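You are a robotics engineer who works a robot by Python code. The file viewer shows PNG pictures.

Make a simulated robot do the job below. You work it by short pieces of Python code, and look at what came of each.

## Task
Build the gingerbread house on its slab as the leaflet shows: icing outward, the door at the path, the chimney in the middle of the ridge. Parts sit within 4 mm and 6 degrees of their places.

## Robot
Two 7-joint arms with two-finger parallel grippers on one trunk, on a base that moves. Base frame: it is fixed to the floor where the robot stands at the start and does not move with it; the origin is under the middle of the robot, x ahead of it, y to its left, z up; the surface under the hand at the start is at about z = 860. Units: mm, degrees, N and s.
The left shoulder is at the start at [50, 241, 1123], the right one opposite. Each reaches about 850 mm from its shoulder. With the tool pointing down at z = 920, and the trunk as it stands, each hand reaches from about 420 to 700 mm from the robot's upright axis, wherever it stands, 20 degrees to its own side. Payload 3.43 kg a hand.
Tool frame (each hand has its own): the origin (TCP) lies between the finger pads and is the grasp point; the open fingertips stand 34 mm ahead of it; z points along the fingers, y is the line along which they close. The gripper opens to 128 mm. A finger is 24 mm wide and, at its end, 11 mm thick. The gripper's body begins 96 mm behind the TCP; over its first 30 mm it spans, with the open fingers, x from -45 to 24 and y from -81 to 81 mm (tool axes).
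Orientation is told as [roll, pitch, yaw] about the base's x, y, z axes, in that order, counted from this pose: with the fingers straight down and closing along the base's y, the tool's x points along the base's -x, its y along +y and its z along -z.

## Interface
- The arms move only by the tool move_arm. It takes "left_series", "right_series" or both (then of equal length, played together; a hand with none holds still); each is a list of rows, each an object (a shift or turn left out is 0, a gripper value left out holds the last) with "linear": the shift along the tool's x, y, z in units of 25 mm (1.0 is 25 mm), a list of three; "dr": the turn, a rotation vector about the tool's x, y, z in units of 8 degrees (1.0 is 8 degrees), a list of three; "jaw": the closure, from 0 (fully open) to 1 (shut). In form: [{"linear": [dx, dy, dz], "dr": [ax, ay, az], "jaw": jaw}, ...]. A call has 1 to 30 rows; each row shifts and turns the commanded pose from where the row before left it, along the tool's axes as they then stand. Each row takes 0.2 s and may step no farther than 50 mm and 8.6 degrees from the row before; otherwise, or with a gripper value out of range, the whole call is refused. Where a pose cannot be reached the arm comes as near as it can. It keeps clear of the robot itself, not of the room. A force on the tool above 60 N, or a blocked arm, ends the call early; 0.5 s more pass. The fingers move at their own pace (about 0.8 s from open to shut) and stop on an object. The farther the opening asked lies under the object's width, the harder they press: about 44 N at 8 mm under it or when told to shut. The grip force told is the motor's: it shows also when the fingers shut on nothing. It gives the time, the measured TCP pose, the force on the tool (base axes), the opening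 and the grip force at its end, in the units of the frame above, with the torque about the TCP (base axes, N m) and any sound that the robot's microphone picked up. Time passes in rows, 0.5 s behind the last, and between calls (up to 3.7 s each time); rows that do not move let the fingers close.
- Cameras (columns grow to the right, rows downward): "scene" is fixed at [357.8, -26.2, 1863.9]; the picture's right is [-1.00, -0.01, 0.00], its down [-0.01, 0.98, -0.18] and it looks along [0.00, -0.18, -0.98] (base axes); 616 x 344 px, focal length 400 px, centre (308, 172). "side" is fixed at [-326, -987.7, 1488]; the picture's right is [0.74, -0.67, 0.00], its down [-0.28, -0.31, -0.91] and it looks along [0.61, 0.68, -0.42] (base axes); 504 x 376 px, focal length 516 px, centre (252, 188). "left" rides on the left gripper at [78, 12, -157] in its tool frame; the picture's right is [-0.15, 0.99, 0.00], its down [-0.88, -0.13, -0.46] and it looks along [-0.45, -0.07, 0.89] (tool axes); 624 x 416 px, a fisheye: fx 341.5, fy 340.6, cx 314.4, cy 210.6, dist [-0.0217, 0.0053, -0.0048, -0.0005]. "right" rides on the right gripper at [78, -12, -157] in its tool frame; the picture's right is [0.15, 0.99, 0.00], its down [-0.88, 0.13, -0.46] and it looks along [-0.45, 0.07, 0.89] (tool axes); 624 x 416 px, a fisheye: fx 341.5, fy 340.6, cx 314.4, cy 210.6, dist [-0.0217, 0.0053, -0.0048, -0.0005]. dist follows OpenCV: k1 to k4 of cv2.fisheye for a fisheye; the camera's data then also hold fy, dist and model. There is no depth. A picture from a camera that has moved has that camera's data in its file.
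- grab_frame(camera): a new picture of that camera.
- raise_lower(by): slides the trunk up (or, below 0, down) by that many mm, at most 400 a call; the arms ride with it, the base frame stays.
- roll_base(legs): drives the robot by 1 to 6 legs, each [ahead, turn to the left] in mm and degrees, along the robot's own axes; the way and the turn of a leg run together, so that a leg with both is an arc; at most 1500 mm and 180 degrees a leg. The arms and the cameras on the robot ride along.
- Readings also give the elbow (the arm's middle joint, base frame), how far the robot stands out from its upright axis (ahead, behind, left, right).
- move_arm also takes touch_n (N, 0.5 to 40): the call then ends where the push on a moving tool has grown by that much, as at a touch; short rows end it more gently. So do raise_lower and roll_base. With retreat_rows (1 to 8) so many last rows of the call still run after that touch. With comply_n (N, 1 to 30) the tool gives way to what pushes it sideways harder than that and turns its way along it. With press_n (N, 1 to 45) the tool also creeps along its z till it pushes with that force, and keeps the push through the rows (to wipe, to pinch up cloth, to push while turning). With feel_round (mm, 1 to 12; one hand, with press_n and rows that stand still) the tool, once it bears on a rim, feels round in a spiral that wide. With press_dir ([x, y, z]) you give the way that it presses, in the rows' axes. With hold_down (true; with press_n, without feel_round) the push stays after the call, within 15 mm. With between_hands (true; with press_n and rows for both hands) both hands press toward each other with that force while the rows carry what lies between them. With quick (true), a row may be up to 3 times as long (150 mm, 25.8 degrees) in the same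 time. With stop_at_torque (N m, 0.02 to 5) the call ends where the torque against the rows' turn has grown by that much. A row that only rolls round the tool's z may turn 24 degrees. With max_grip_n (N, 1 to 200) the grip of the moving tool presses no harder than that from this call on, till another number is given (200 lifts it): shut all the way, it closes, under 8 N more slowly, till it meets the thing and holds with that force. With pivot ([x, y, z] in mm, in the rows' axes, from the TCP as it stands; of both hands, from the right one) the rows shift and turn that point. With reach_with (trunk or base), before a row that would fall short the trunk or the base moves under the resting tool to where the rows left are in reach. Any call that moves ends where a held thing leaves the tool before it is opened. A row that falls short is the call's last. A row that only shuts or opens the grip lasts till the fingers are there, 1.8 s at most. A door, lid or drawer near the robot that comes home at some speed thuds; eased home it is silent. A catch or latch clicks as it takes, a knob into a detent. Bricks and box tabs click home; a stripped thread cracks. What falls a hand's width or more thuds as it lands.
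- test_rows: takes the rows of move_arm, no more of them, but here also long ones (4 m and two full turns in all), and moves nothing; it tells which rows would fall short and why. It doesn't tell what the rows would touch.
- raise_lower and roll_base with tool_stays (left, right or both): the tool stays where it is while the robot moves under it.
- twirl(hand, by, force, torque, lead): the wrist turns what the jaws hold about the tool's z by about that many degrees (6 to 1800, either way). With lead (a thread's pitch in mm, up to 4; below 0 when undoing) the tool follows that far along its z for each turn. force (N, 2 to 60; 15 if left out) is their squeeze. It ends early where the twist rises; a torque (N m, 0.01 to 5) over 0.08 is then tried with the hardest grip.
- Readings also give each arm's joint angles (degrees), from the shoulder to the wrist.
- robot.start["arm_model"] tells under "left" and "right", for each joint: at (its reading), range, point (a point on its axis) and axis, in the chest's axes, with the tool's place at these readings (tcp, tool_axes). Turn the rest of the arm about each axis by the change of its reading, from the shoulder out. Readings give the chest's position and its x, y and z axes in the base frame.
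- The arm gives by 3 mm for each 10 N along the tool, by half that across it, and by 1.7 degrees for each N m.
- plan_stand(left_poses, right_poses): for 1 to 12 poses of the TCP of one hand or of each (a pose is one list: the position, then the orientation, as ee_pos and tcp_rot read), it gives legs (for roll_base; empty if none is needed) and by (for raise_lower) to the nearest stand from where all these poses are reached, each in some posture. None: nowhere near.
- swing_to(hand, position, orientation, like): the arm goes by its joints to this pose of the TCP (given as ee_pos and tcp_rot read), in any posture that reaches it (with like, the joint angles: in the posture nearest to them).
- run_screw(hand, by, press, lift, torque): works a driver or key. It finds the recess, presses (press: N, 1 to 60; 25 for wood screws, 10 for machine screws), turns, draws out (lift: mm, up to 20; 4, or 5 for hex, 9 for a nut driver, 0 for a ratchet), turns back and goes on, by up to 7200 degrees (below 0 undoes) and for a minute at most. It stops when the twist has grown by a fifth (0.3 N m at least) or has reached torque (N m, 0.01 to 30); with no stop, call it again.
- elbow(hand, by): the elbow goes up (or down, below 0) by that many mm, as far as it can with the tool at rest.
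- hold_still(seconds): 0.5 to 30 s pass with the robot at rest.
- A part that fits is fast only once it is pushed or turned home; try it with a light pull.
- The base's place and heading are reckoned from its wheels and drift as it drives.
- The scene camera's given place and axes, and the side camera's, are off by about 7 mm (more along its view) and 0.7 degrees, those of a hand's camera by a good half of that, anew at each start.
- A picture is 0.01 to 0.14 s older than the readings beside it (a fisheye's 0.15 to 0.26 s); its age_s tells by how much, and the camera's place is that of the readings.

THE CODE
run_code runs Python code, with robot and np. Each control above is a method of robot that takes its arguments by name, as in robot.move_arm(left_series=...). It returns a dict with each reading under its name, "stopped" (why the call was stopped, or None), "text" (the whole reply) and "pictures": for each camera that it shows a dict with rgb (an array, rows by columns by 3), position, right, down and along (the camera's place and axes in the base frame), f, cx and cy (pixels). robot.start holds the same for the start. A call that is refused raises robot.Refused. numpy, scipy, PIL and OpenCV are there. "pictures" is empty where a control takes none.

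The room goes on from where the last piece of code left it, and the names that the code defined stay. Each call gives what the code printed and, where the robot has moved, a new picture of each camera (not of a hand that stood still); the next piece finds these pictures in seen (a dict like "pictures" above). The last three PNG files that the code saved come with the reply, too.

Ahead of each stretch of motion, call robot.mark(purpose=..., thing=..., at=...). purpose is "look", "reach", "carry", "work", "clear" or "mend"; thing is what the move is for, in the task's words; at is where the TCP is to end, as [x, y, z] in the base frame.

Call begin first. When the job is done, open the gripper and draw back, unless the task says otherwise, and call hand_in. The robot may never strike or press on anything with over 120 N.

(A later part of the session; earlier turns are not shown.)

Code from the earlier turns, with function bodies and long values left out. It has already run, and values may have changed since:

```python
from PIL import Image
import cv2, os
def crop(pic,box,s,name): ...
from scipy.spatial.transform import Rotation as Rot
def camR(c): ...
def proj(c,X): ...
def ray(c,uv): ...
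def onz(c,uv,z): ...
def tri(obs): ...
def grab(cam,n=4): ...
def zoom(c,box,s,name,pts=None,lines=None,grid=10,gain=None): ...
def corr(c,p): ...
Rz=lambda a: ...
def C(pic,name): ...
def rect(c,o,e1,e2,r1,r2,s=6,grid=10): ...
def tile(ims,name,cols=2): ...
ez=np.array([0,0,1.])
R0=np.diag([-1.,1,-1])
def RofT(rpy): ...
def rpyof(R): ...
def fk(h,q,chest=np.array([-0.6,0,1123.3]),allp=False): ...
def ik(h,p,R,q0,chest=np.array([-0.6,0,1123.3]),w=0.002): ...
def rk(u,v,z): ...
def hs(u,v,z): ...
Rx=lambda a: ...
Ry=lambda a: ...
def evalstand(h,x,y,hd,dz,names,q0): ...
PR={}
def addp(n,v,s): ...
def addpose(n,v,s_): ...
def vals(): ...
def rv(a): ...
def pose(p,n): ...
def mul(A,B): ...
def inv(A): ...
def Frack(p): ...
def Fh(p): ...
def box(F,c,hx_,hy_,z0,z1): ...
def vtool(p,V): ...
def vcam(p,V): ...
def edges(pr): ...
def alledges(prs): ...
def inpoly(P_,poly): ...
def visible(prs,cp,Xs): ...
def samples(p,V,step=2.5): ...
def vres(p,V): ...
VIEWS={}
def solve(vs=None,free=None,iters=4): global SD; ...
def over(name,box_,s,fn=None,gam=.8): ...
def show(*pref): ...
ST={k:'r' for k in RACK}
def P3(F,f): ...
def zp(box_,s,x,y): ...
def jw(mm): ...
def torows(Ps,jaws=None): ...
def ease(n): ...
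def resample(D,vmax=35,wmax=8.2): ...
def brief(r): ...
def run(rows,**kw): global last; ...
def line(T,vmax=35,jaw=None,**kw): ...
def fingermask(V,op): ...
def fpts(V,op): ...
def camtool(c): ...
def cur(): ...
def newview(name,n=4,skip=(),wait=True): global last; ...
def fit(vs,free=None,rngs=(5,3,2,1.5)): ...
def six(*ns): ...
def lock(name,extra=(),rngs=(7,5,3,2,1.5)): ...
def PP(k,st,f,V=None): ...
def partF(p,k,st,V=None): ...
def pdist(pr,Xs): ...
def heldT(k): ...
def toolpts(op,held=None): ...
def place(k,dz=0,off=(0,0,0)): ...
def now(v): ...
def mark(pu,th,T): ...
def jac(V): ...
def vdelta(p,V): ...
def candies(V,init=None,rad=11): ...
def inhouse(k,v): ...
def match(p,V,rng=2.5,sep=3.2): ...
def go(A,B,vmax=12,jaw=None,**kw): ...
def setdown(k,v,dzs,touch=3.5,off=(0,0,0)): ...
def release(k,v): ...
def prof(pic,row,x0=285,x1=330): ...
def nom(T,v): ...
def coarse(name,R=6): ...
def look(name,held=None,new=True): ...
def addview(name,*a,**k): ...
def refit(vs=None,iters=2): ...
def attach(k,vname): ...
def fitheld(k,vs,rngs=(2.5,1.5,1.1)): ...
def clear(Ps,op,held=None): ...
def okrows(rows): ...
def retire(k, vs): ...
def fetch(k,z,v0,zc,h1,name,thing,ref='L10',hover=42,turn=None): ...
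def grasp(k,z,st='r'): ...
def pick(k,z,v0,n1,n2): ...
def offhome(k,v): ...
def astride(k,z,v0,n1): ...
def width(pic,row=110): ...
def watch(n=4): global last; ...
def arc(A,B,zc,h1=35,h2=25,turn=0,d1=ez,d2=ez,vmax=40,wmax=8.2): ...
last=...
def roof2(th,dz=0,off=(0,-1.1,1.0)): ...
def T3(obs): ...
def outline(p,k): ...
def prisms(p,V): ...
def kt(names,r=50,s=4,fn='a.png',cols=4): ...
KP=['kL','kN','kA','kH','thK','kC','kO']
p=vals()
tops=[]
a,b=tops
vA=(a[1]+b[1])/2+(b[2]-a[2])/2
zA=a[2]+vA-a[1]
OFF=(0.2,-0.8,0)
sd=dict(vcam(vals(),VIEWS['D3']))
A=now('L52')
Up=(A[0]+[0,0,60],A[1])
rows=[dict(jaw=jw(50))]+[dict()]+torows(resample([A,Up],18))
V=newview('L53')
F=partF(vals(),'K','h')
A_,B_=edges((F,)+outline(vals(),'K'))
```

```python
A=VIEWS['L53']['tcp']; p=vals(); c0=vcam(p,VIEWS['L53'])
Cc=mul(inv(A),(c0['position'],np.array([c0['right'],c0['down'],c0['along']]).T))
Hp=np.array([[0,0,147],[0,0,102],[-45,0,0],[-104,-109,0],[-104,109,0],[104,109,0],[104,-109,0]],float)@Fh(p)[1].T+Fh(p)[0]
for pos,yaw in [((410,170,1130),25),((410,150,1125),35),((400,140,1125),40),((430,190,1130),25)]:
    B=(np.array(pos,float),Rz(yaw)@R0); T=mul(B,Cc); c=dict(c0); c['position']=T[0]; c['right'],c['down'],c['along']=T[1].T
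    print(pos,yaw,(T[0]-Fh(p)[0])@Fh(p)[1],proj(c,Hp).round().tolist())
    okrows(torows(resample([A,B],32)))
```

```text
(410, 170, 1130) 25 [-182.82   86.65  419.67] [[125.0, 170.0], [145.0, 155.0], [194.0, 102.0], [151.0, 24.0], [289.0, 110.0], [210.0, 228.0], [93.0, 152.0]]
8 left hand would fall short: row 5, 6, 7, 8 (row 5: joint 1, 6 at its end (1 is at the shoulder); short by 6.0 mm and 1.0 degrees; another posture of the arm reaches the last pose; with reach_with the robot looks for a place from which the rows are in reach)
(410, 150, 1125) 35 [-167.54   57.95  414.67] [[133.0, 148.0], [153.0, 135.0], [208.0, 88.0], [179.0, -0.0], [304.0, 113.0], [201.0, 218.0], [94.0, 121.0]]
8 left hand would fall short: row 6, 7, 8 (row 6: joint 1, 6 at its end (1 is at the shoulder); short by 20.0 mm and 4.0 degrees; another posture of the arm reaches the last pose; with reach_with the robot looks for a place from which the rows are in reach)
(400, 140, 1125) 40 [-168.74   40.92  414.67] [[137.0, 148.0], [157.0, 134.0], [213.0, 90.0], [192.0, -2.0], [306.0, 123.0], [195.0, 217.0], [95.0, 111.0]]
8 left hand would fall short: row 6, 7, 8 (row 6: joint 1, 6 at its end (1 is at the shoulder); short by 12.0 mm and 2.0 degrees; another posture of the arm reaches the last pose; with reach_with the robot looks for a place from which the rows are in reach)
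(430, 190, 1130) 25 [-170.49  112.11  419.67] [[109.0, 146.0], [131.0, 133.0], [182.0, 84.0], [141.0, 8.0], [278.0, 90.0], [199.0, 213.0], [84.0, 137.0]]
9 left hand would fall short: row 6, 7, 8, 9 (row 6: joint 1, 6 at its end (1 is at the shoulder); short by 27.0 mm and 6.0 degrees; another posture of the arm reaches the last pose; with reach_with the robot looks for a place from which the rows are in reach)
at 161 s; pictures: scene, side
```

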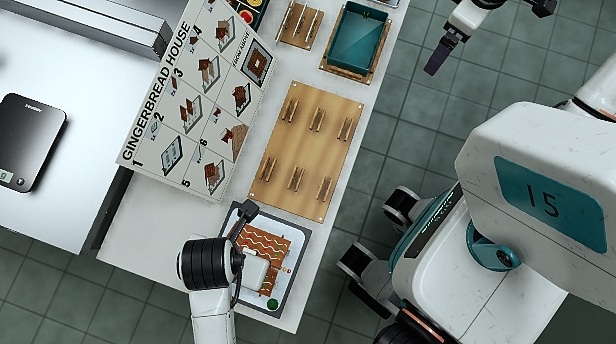

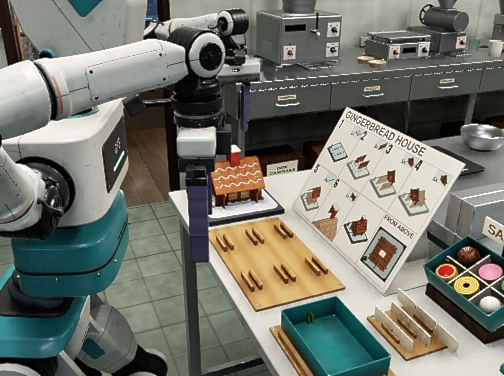

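```python
c46=vcam(p,VIEWS['L46'])
for uv in [(406,140),(462,117)]:
    d=ray(c46,uv); print('bench foot',c46['position']-d*c46['position'][2]/d[2])
print('elbow',last['left_elbow'])
for pos,yaw,pit in [((490,170,1120),5,0),((480,160,1125),0,10),((450,160,1130),5,15),((470,180,1130),0,15),((520,180,1125),0,0)]:
    B=(np.array(pos,float),Rz(yaw)@Rot.from_euler('y',-pit,degrees=True).as_matrix()@R0); T=mul(B,Cc); c=dict(c0); c['position']=T[0]; c['right'],c['down'],c['along']=T[1].T
    print(pos,yaw,pit,(T[0]-Fh(p)[0])@Fh(p)[1],proj(c,Hp).round().tolist())
    okrows(torows(resample([A,B],32)))
```

```text
bench foot [1318.94 1006.9     0.  ]
bench foot [1490.07 1557.01    0.  ]
elbow [435.0, 287.7, 1266.4]
(490, 170, 1120) 5 0 [-118.97  136.28  409.67] [[128.0, 152.0], [149.0, 138.0], [189.0, 83.0], [124.0, 27.0], [286.0, 54.0], [248.0, 207.0], [109.0, 172.0]]
11 left hand would fall short: row 8, 9, 10, 11 (row 8: joint 1, 6 at its end (1 is at the shoulder); short by 15.0 mm and 6.0 degrees; another posture of the arm reaches the last pose; with reach_with the robot looks for a place from which the rows are in reach)
(480, 160, 1125) 0 10 [-153.18  120.74  399.15] [[140.0, 156.0], [157.0, 135.0], [188.0, 67.0], [112.0, 20.0], [284.0, 29.0], [261.0, 181.0], [118.0, 162.0]]
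11 left hand would fall short: row 8, 9, 10, 11 (row 8: joint 1, 6 at its end (1 is at the shoulder); short by 11.0 mm and 4.0 degrees; another posture of the arm reaches the last pose; with reach_with the robot looks for a place from which the rows are in reach)
(450, 160, 1130) 5 15 [-190.77   96.99  394.63] [[144.0, 160.0], [159.0, 136.0], [189.0, 63.0], [114.0, 10.0], [288.0, 34.0], [253.0, 175.0], [113.0, 150.0]]
11 left hand would fall short: row 8, 9, 10, 11 (row 8: joint 1, 6 at its end (1 is at the shoulder); short by 17.0 mm and 7.0 degrees; another posture of the arm reaches the last pose; with reach_with the robot looks for a place from which the rows are in reach)
(470, 180, 1130) 0 15 [-181.36  132.13  394.63] [[126.0, 158.0], [142.0, 134.0], [171.0, 62.0], [95.0, 18.0], [265.0, 23.0], [247.0, 169.0], [108.0, 155.0]]
11 left hand would fall short: row 7, 8, 9, 10, 11 (row 7: joint 1, 6 at its end (1 is at the shoulder); short by 8.0 mm and 3.0 degrees; another posture of the arm reaches the last pose; with reach_with the robot looks for a place from which the rows are in reach)
(520, 180, 1125) 0 0 [-95.52 161.94 414.67] [[117.0, 137.0], [138.0, 125.0], [177.0, 72.0], [111.0, 26.0], [269.0, 35.0], [246.0, 192.0], [107.0, 169.0]]
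11 left hand would fall short: row 8, 9, 10, 11 (row 8: joint 1, 6 at its end (1 is at the shoulder); short by 17.0 mm and 6.0 degrees; another posture of the arm reaches the last pose; with reach_with the robot looks for a place from which the rows are in reach)
at 161 s; pictures: scene, side
```

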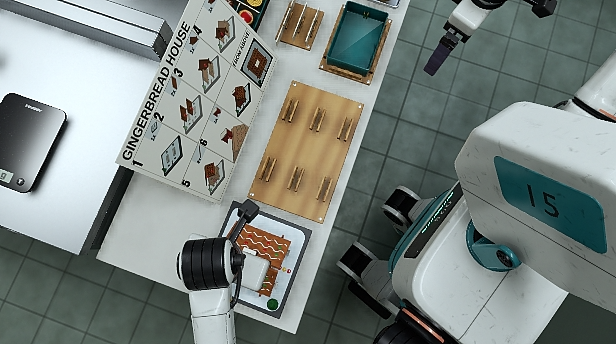

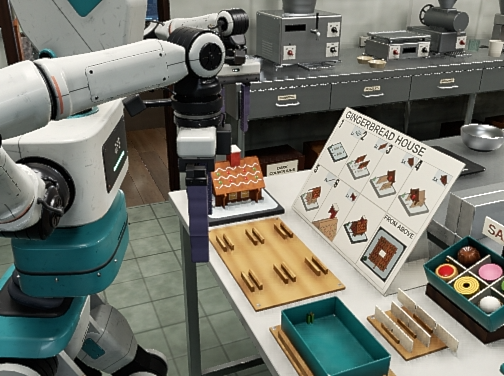

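```python
cands={}
for pos,yaw,tl in [((420,140,1105),25,0),((420,140,1115),20,15),((400,120,1120),25,15),((390,110,1125),25,20),((420,160,1115),15,20)]:
    dd=Fh(p)[0][:2]-np.array(pos[:2]); dd=np.r_[dd/np.linalg.norm(dd),0]
    B=(np.array(pos,float),Rot.from_rotvec(np.cross(-ez,dd)*np.radians(tl)).as_matrix()@Rz(yaw)@R0); T=mul(B,Cc); c=dict(c0); c['position']=T[0]; c['right'],c['down'],c['along']=T[1].T
    print(pos,yaw,tl,(T[0]-Fh(p)[0])@Fh(p)[1],proj(c,Hp).round().tolist())
    cands[(pos,yaw,tl)]=(B,okrows(torows(resample([A,B],32))))
```

```text
(420, 140, 1105) 25 0 [-163.53   61.6   394.67] [[142.0, 178.0], [161.0, 160.0], [211.0, 103.0], [165.0, 18.0], [315.0, 113.0], [227.0, 236.0], [100.0, 155.0]]
8 left hand would fall short: row 6, 7, 8 (row 6: joint 1, 6 at its end (1 is at the shoulder); short by 5.0 mm and 1.0 degrees; another posture of the arm reaches the last pose; with reach_with the robot looks for a place from which the rows are in reach)
(420, 140, 1115) 20 15 [-197.02   97.83  394.75] [[190.0, 165.0], [213.0, 148.0], [266.0, 93.0], [217.0, 15.0], [366.0, 101.0], [286.0, 219.0], [167.0, 142.0]]
9 left hand would fall short: row 7, 8, 9 (row 7: joint 1, 6 at its end (1 is at the shoulder); short by 11.0 mm and 3.0 degrees; another posture of the arm reaches the last pose; with reach_with the robot looks for a place from which the rows are in reach)
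(400, 120, 1120) 25 15 [-210.73   60.63  397.83] [[203.0, 172.0], [224.0, 154.0], [277.0, 98.0], [233.0, 15.0], [376.0, 116.0], [285.0, 221.0], [172.0, 136.0]]
8 left hand would fall short: row 7, 8 (row 7: joint 1, 6 at its end (1 is at the shoulder); short by 5.0 mm and 1.0 degrees; another posture of the arm reaches the last pose; with reach_with the robot looks for a place from which the rows are in reach)
(390, 110, 1125) 25 20 [-230.43   50.62  394.06] [[224.0, 171.0], [245.0, 151.0], [298.0, 94.0], [254.0, 10.0], [395.0, 115.0], [305.0, 212.0], [194.0, 127.0]]
9 every row is in reach
(420, 160, 1115) 15 20 [-213.99  134.    388.08] [[192.0, 165.0], [216.0, 148.0], [270.0, 91.0], [217.0, 20.0], [366.0, 93.0], [299.0, 215.0], [182.0, 144.0]]
10 left hand would fall short: row 7, 8, 9, 10 (row 7: joint 6 at its end (1 is at the shoulder); short by 10.0 mm and 3.0 degrees; another posture of the arm reaches the last pose; with reach_with the robot looks for a place from which the rows are in reach)
at 161 s; pictures: scene, side
```

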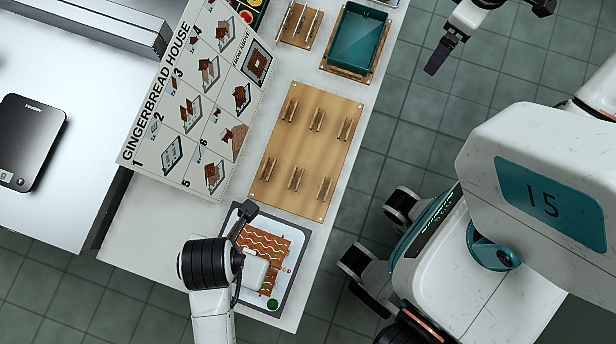

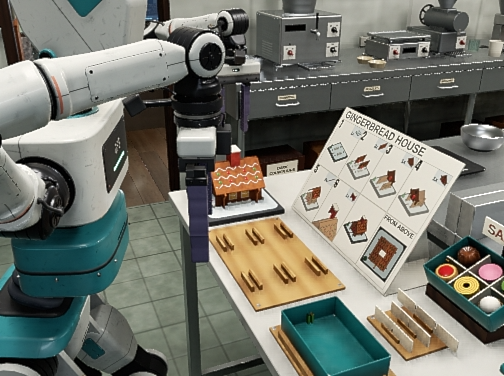

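```python
B0=cands[((390,110,1125),25,20)][0]
for B in [(B0[0]+[-8,-5,0],B0[1]@Rz(-10)),B0]:
    Ps=resample([A,B],32); rows=torows(Ps); rows[1]['jaw']=0.0
    ds=clear(Ps,128)
    if okrows(rows) and ds.min()>30: break
else: raise SystemExit
mark('clear','gingerbread house',B)
run(rows,max_grip_n=200)
V=look('L54')
addview('C4','scene',grab('scene',12),ST); addview('D4','side',grab('side',12),ST)
zoom(V['pic'],(180,0,420,220),5,'a.png',grid=0); over('L54',(180,0,420,220),5,'b.png'); over('C4',(190,190,320,325),8,'c.png')
```

```text
Kc:63 Kc:62 Kc:57 Kc:57 Kc:64 Kc:73 Kc:85 Kc:96 Kc:102
8 every row is in reach
t 163.5 pos [380.9, 106.3, 1124.3] rot [-20.1, -1.9, 35.7] F [-0.7, 0.0, 0.0] T [-0.02, -0.01, -0.04] open 127.8 grip 0.0 
  q [156.1, 87.1, -91.0, 136.5, -50.3, 114.4, -46.0] chest [0.7, 0.0, 1123.3] base [0.8, -1.2, -38.4] stopped: None
  > left joints allow a turn about the tool's z of: [120.0, -210.0]
L54 tool [ 382.2  107.3 1124.7] [-19.92  -1.94  35.55] read [380.7, 106.4, 1124.5] [-19.8, -1.9, 35.8] F [0.08, -0.02, 0.3]
{'L54': (367, 0.26)}
L54_0=-0.35±0.56  L54_1=-1.96±0.52  L54_2=4.04±0.64  L54_3=0.22±0.11  L54_4=0.12±0.13  L54_5=-0.00±0.10
at 164 s; pictures: scene, left, side, a.png, b.png, c.png
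```

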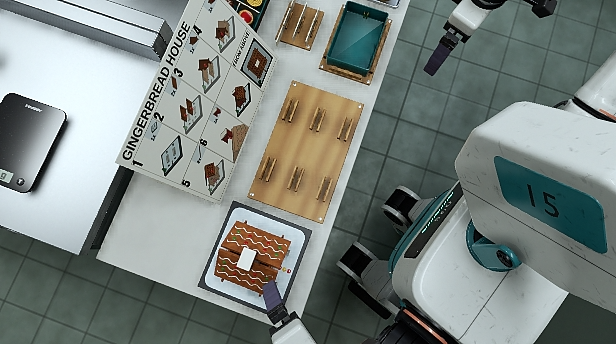

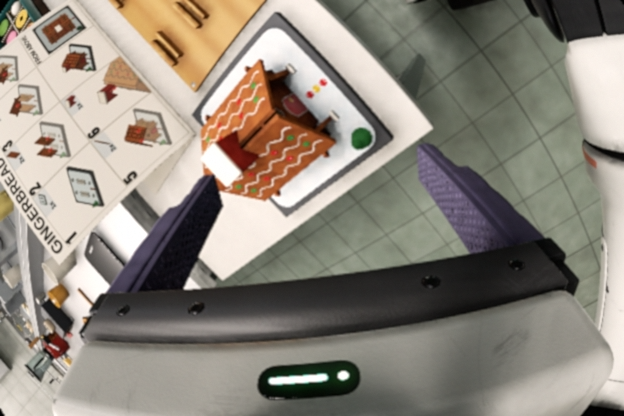

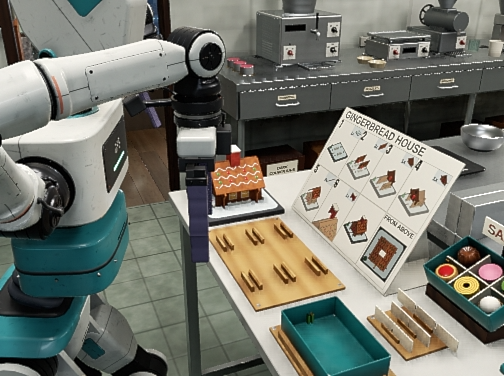

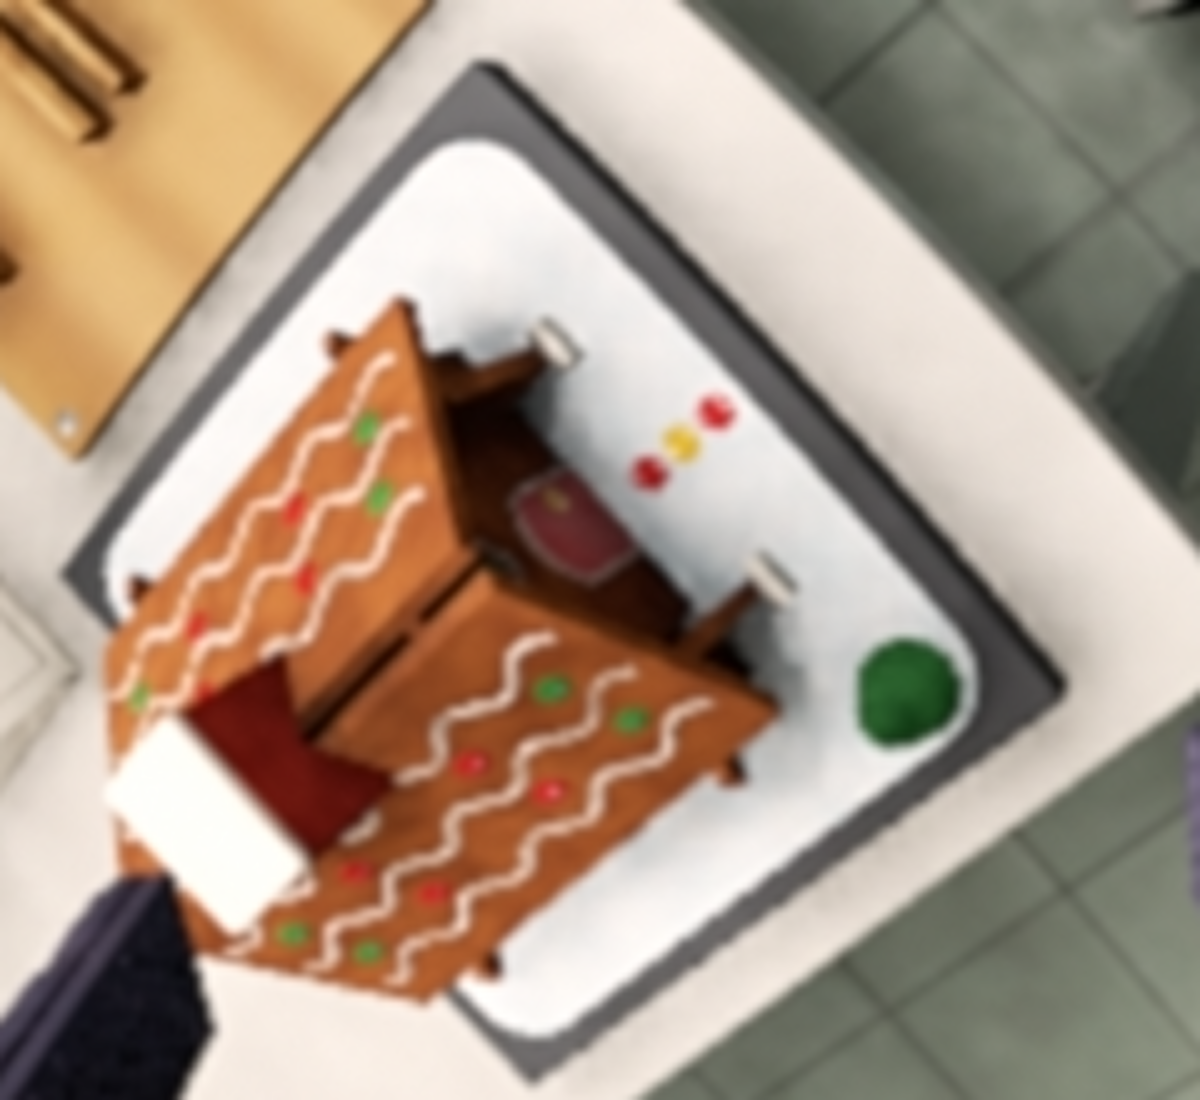

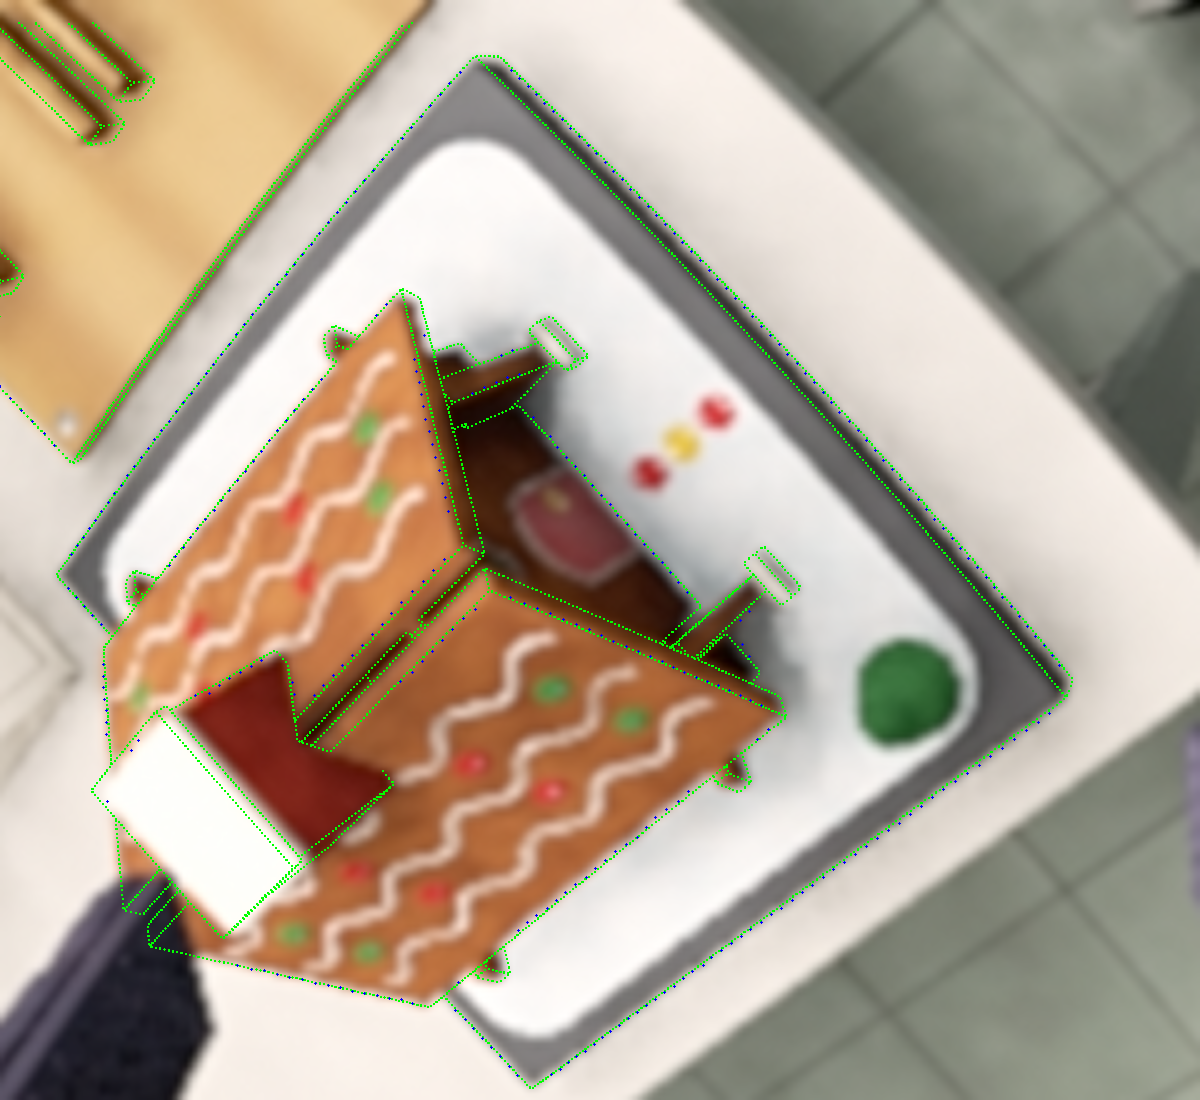

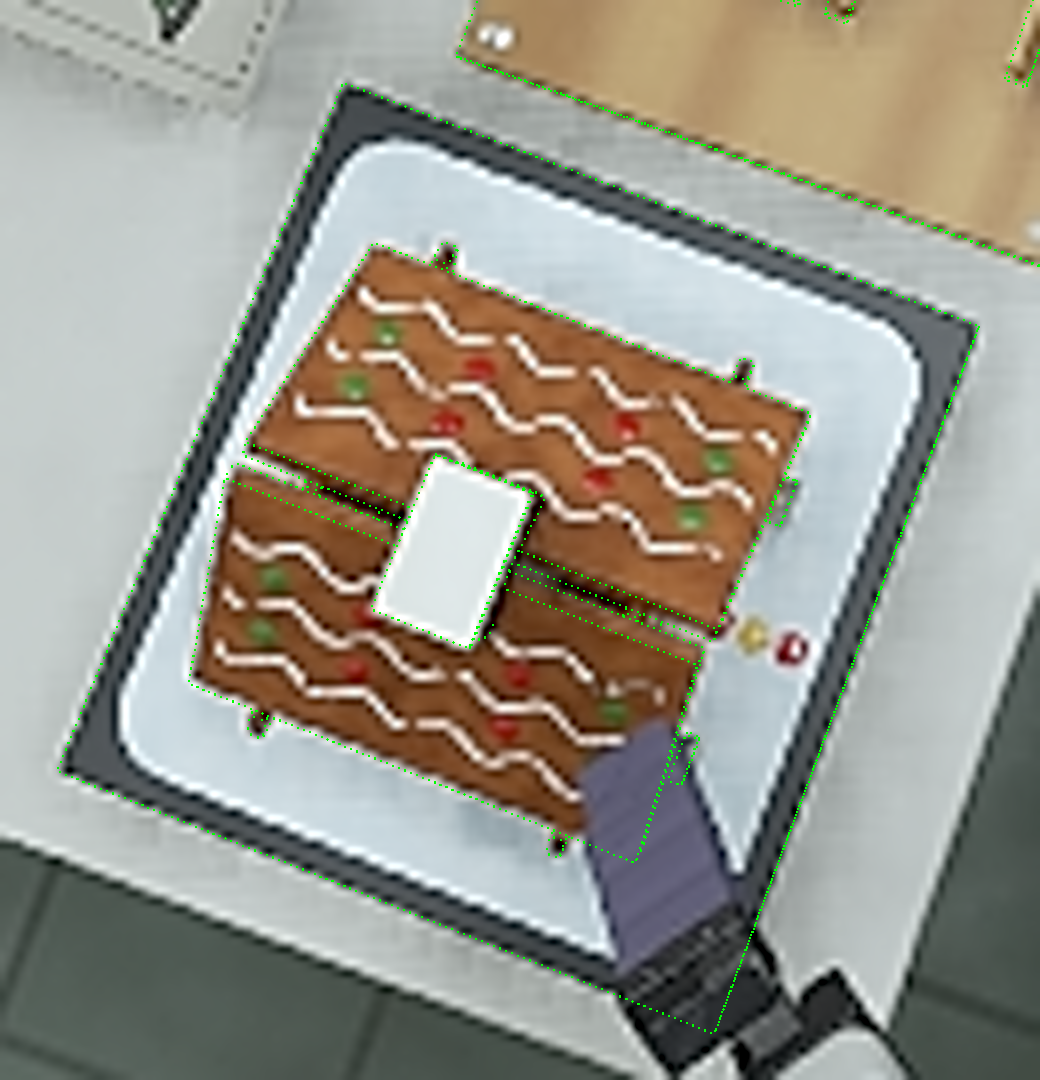

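```python
m=np.zeros(VIEWS['C4']['mask'].shape,np.uint8); cv2.fillPoly(m,[np.array([(258,285),(276,275),(290,305),(330,343),(265,343)],np.int32)],1); VIEWS['C4']['mask']|=m>0
m=np.zeros(VIEWS['D4']['mask'].shape,np.uint8); cv2.fillPoly(m,[np.array([(170,100),(233,100),(233,157),(217,157),(215,265),(170,265)],np.int32)],1); VIEWS['D4']['mask']|=m>0
for k in six('L53','L54'): PR[k][2]=3 if int(k[-1])<3 else .4
vs=['L53','L54','C4','D4']
for rng in (2.5,1.8,1.4):
    for n in vs: match(vals(),VIEWS[n],rng,1.8)
    r=solve(vs,six('Kh','RRh','RLh','L53','L54')+['kL','kO','kH','kC','kA','kN'],2)
print(r,{k:round(float(PR[k][0]),2) for k in KP})
for k in ST: inhouse(k,'L54')
print({k:round(float(SD[k]),2) for k in six('Kh')})
p=vals(); F=mul(inv(Fh(p)),partF(p,'K','h')); print('chimney middle',F[0]+F[1]@[0,0,24],'top',F[0]+F[1]@[0,0,45])
a=robot.start['pictures']['scene']['rgb']; b=VIEWS['C4']['pic']['rgb']
Image.fromarray(np.vstack([a,np.clip(b,0,255)]).astype(np.uint8)).resize((1232,1376),Image.BICUBIC).save('a.png')
a=robot.start['pictures']['side']['rgb']; b=VIEWS['D4']['pic']['rgb']
Image.fromarray(np.hstack([a,np.clip(b,0,255)]).astype(np.uint8)).resize((1512,564),Image.BICUBIC).save('b.png')
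kt(['L54','L53','C4','D4'],44,6,'c.png',cols=2)
```

```text
{'L53': (518, 0.15), 'L54': (456, 0.16), 'C4': (279, 0.15), 'D4': (76, 0.27)} {'kL': 19.75, 'kN': 15.51, 'kA': 15.5, 'kH': 39.68, 'thK': 24.8, 'kC': 3.82, 'kO': 1.24}
WR off home (house axes) [ 0.55 -0.43  0.02] [0.16 0.01 0.2 ]
WL off home (house axes) [ 0.93 -0.68  0.  ] [-0.15 -0.01 -0.1 ]
GR off home (house axes) [ 1.38 -1.38 -0.4 ] [0.   0.38 0.33]
GL off home (house axes) [-0.21 -1.05 -0.01] [ 0.   -0.14 -0.41]
RR off home (house axes) [ 0.53 -1.62 -0.03] [-0.5   0.51 -0.04]
RL off home (house axes) [-0.28 -1.4   1.01] [0.29 0.4  0.07]
K off home (house axes) [ 0.76 -0.93 -1.12] [ 0.84 -0.21 -0.09]
{'Kh_0': 0.46, 'Kh_1': 0.33, 'Kh_2': 0.72, 'Kh_3': 0.49, 'Kh_4': 0.69, 'Kh_5': 0.51}
chimney middle [  0.67  -1.28 124.88] top [  0.59  -1.59 145.87]
at 164 s; pictures: a.png, b.png, c.png
```

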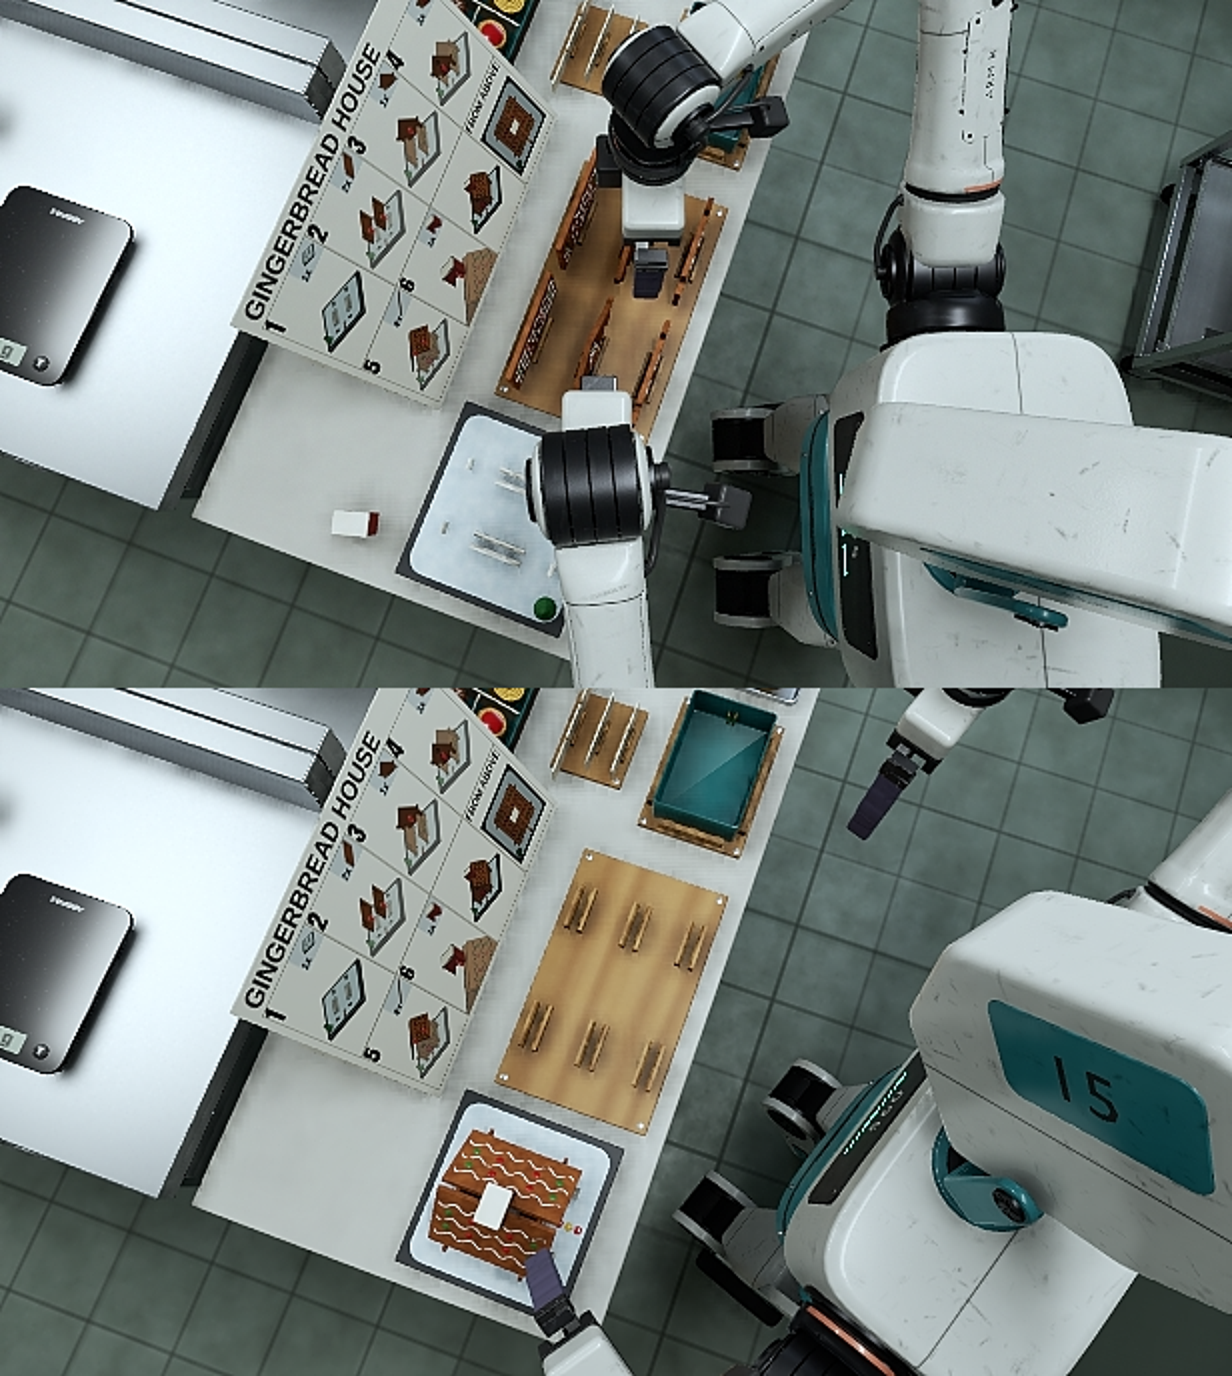

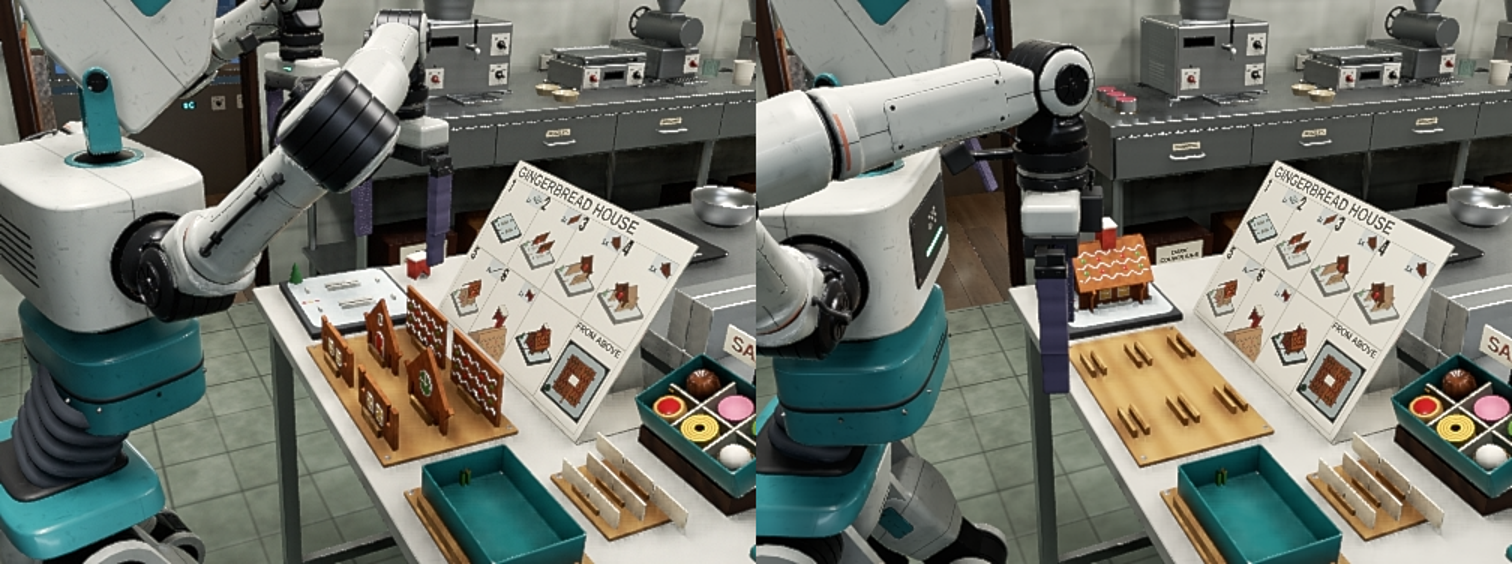

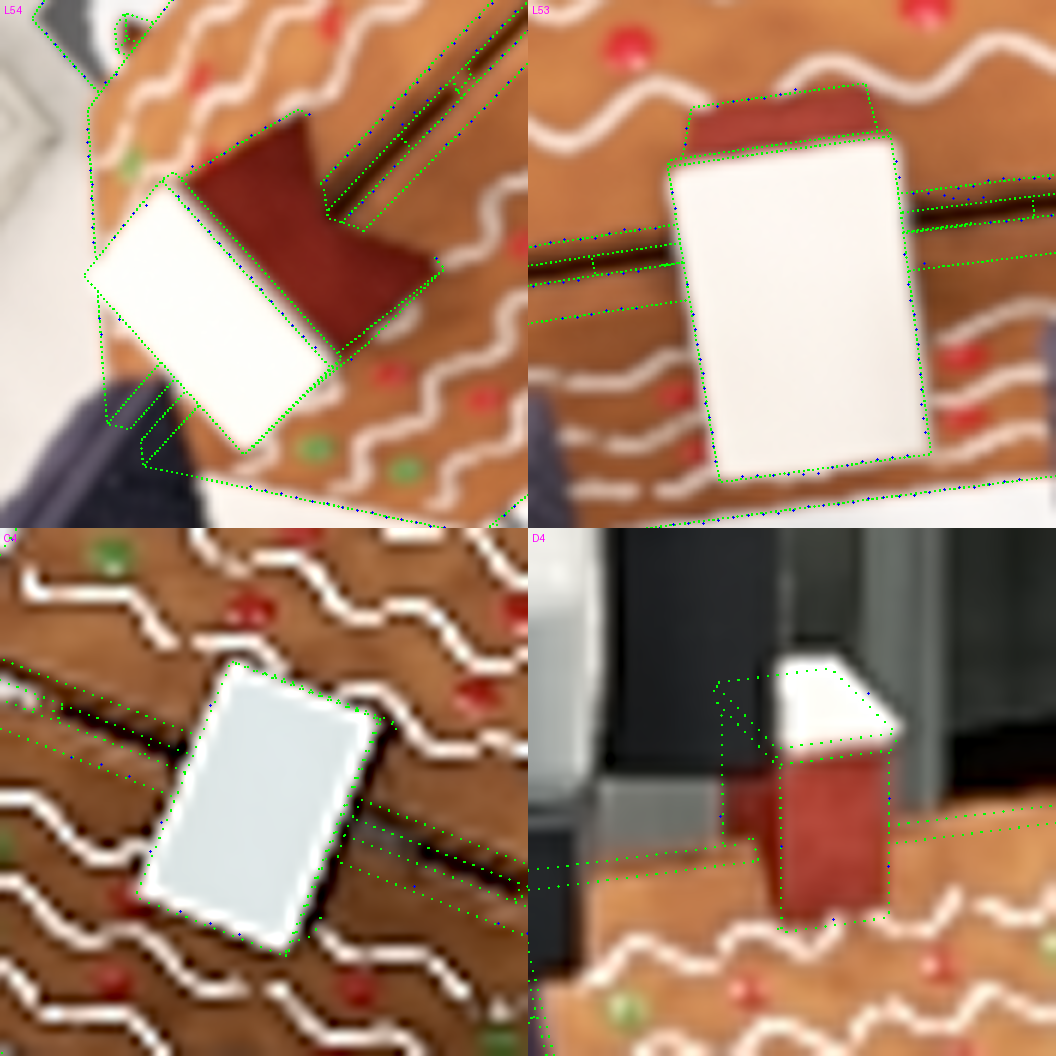

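Request:
hand_in()

```text
Handed in.
```

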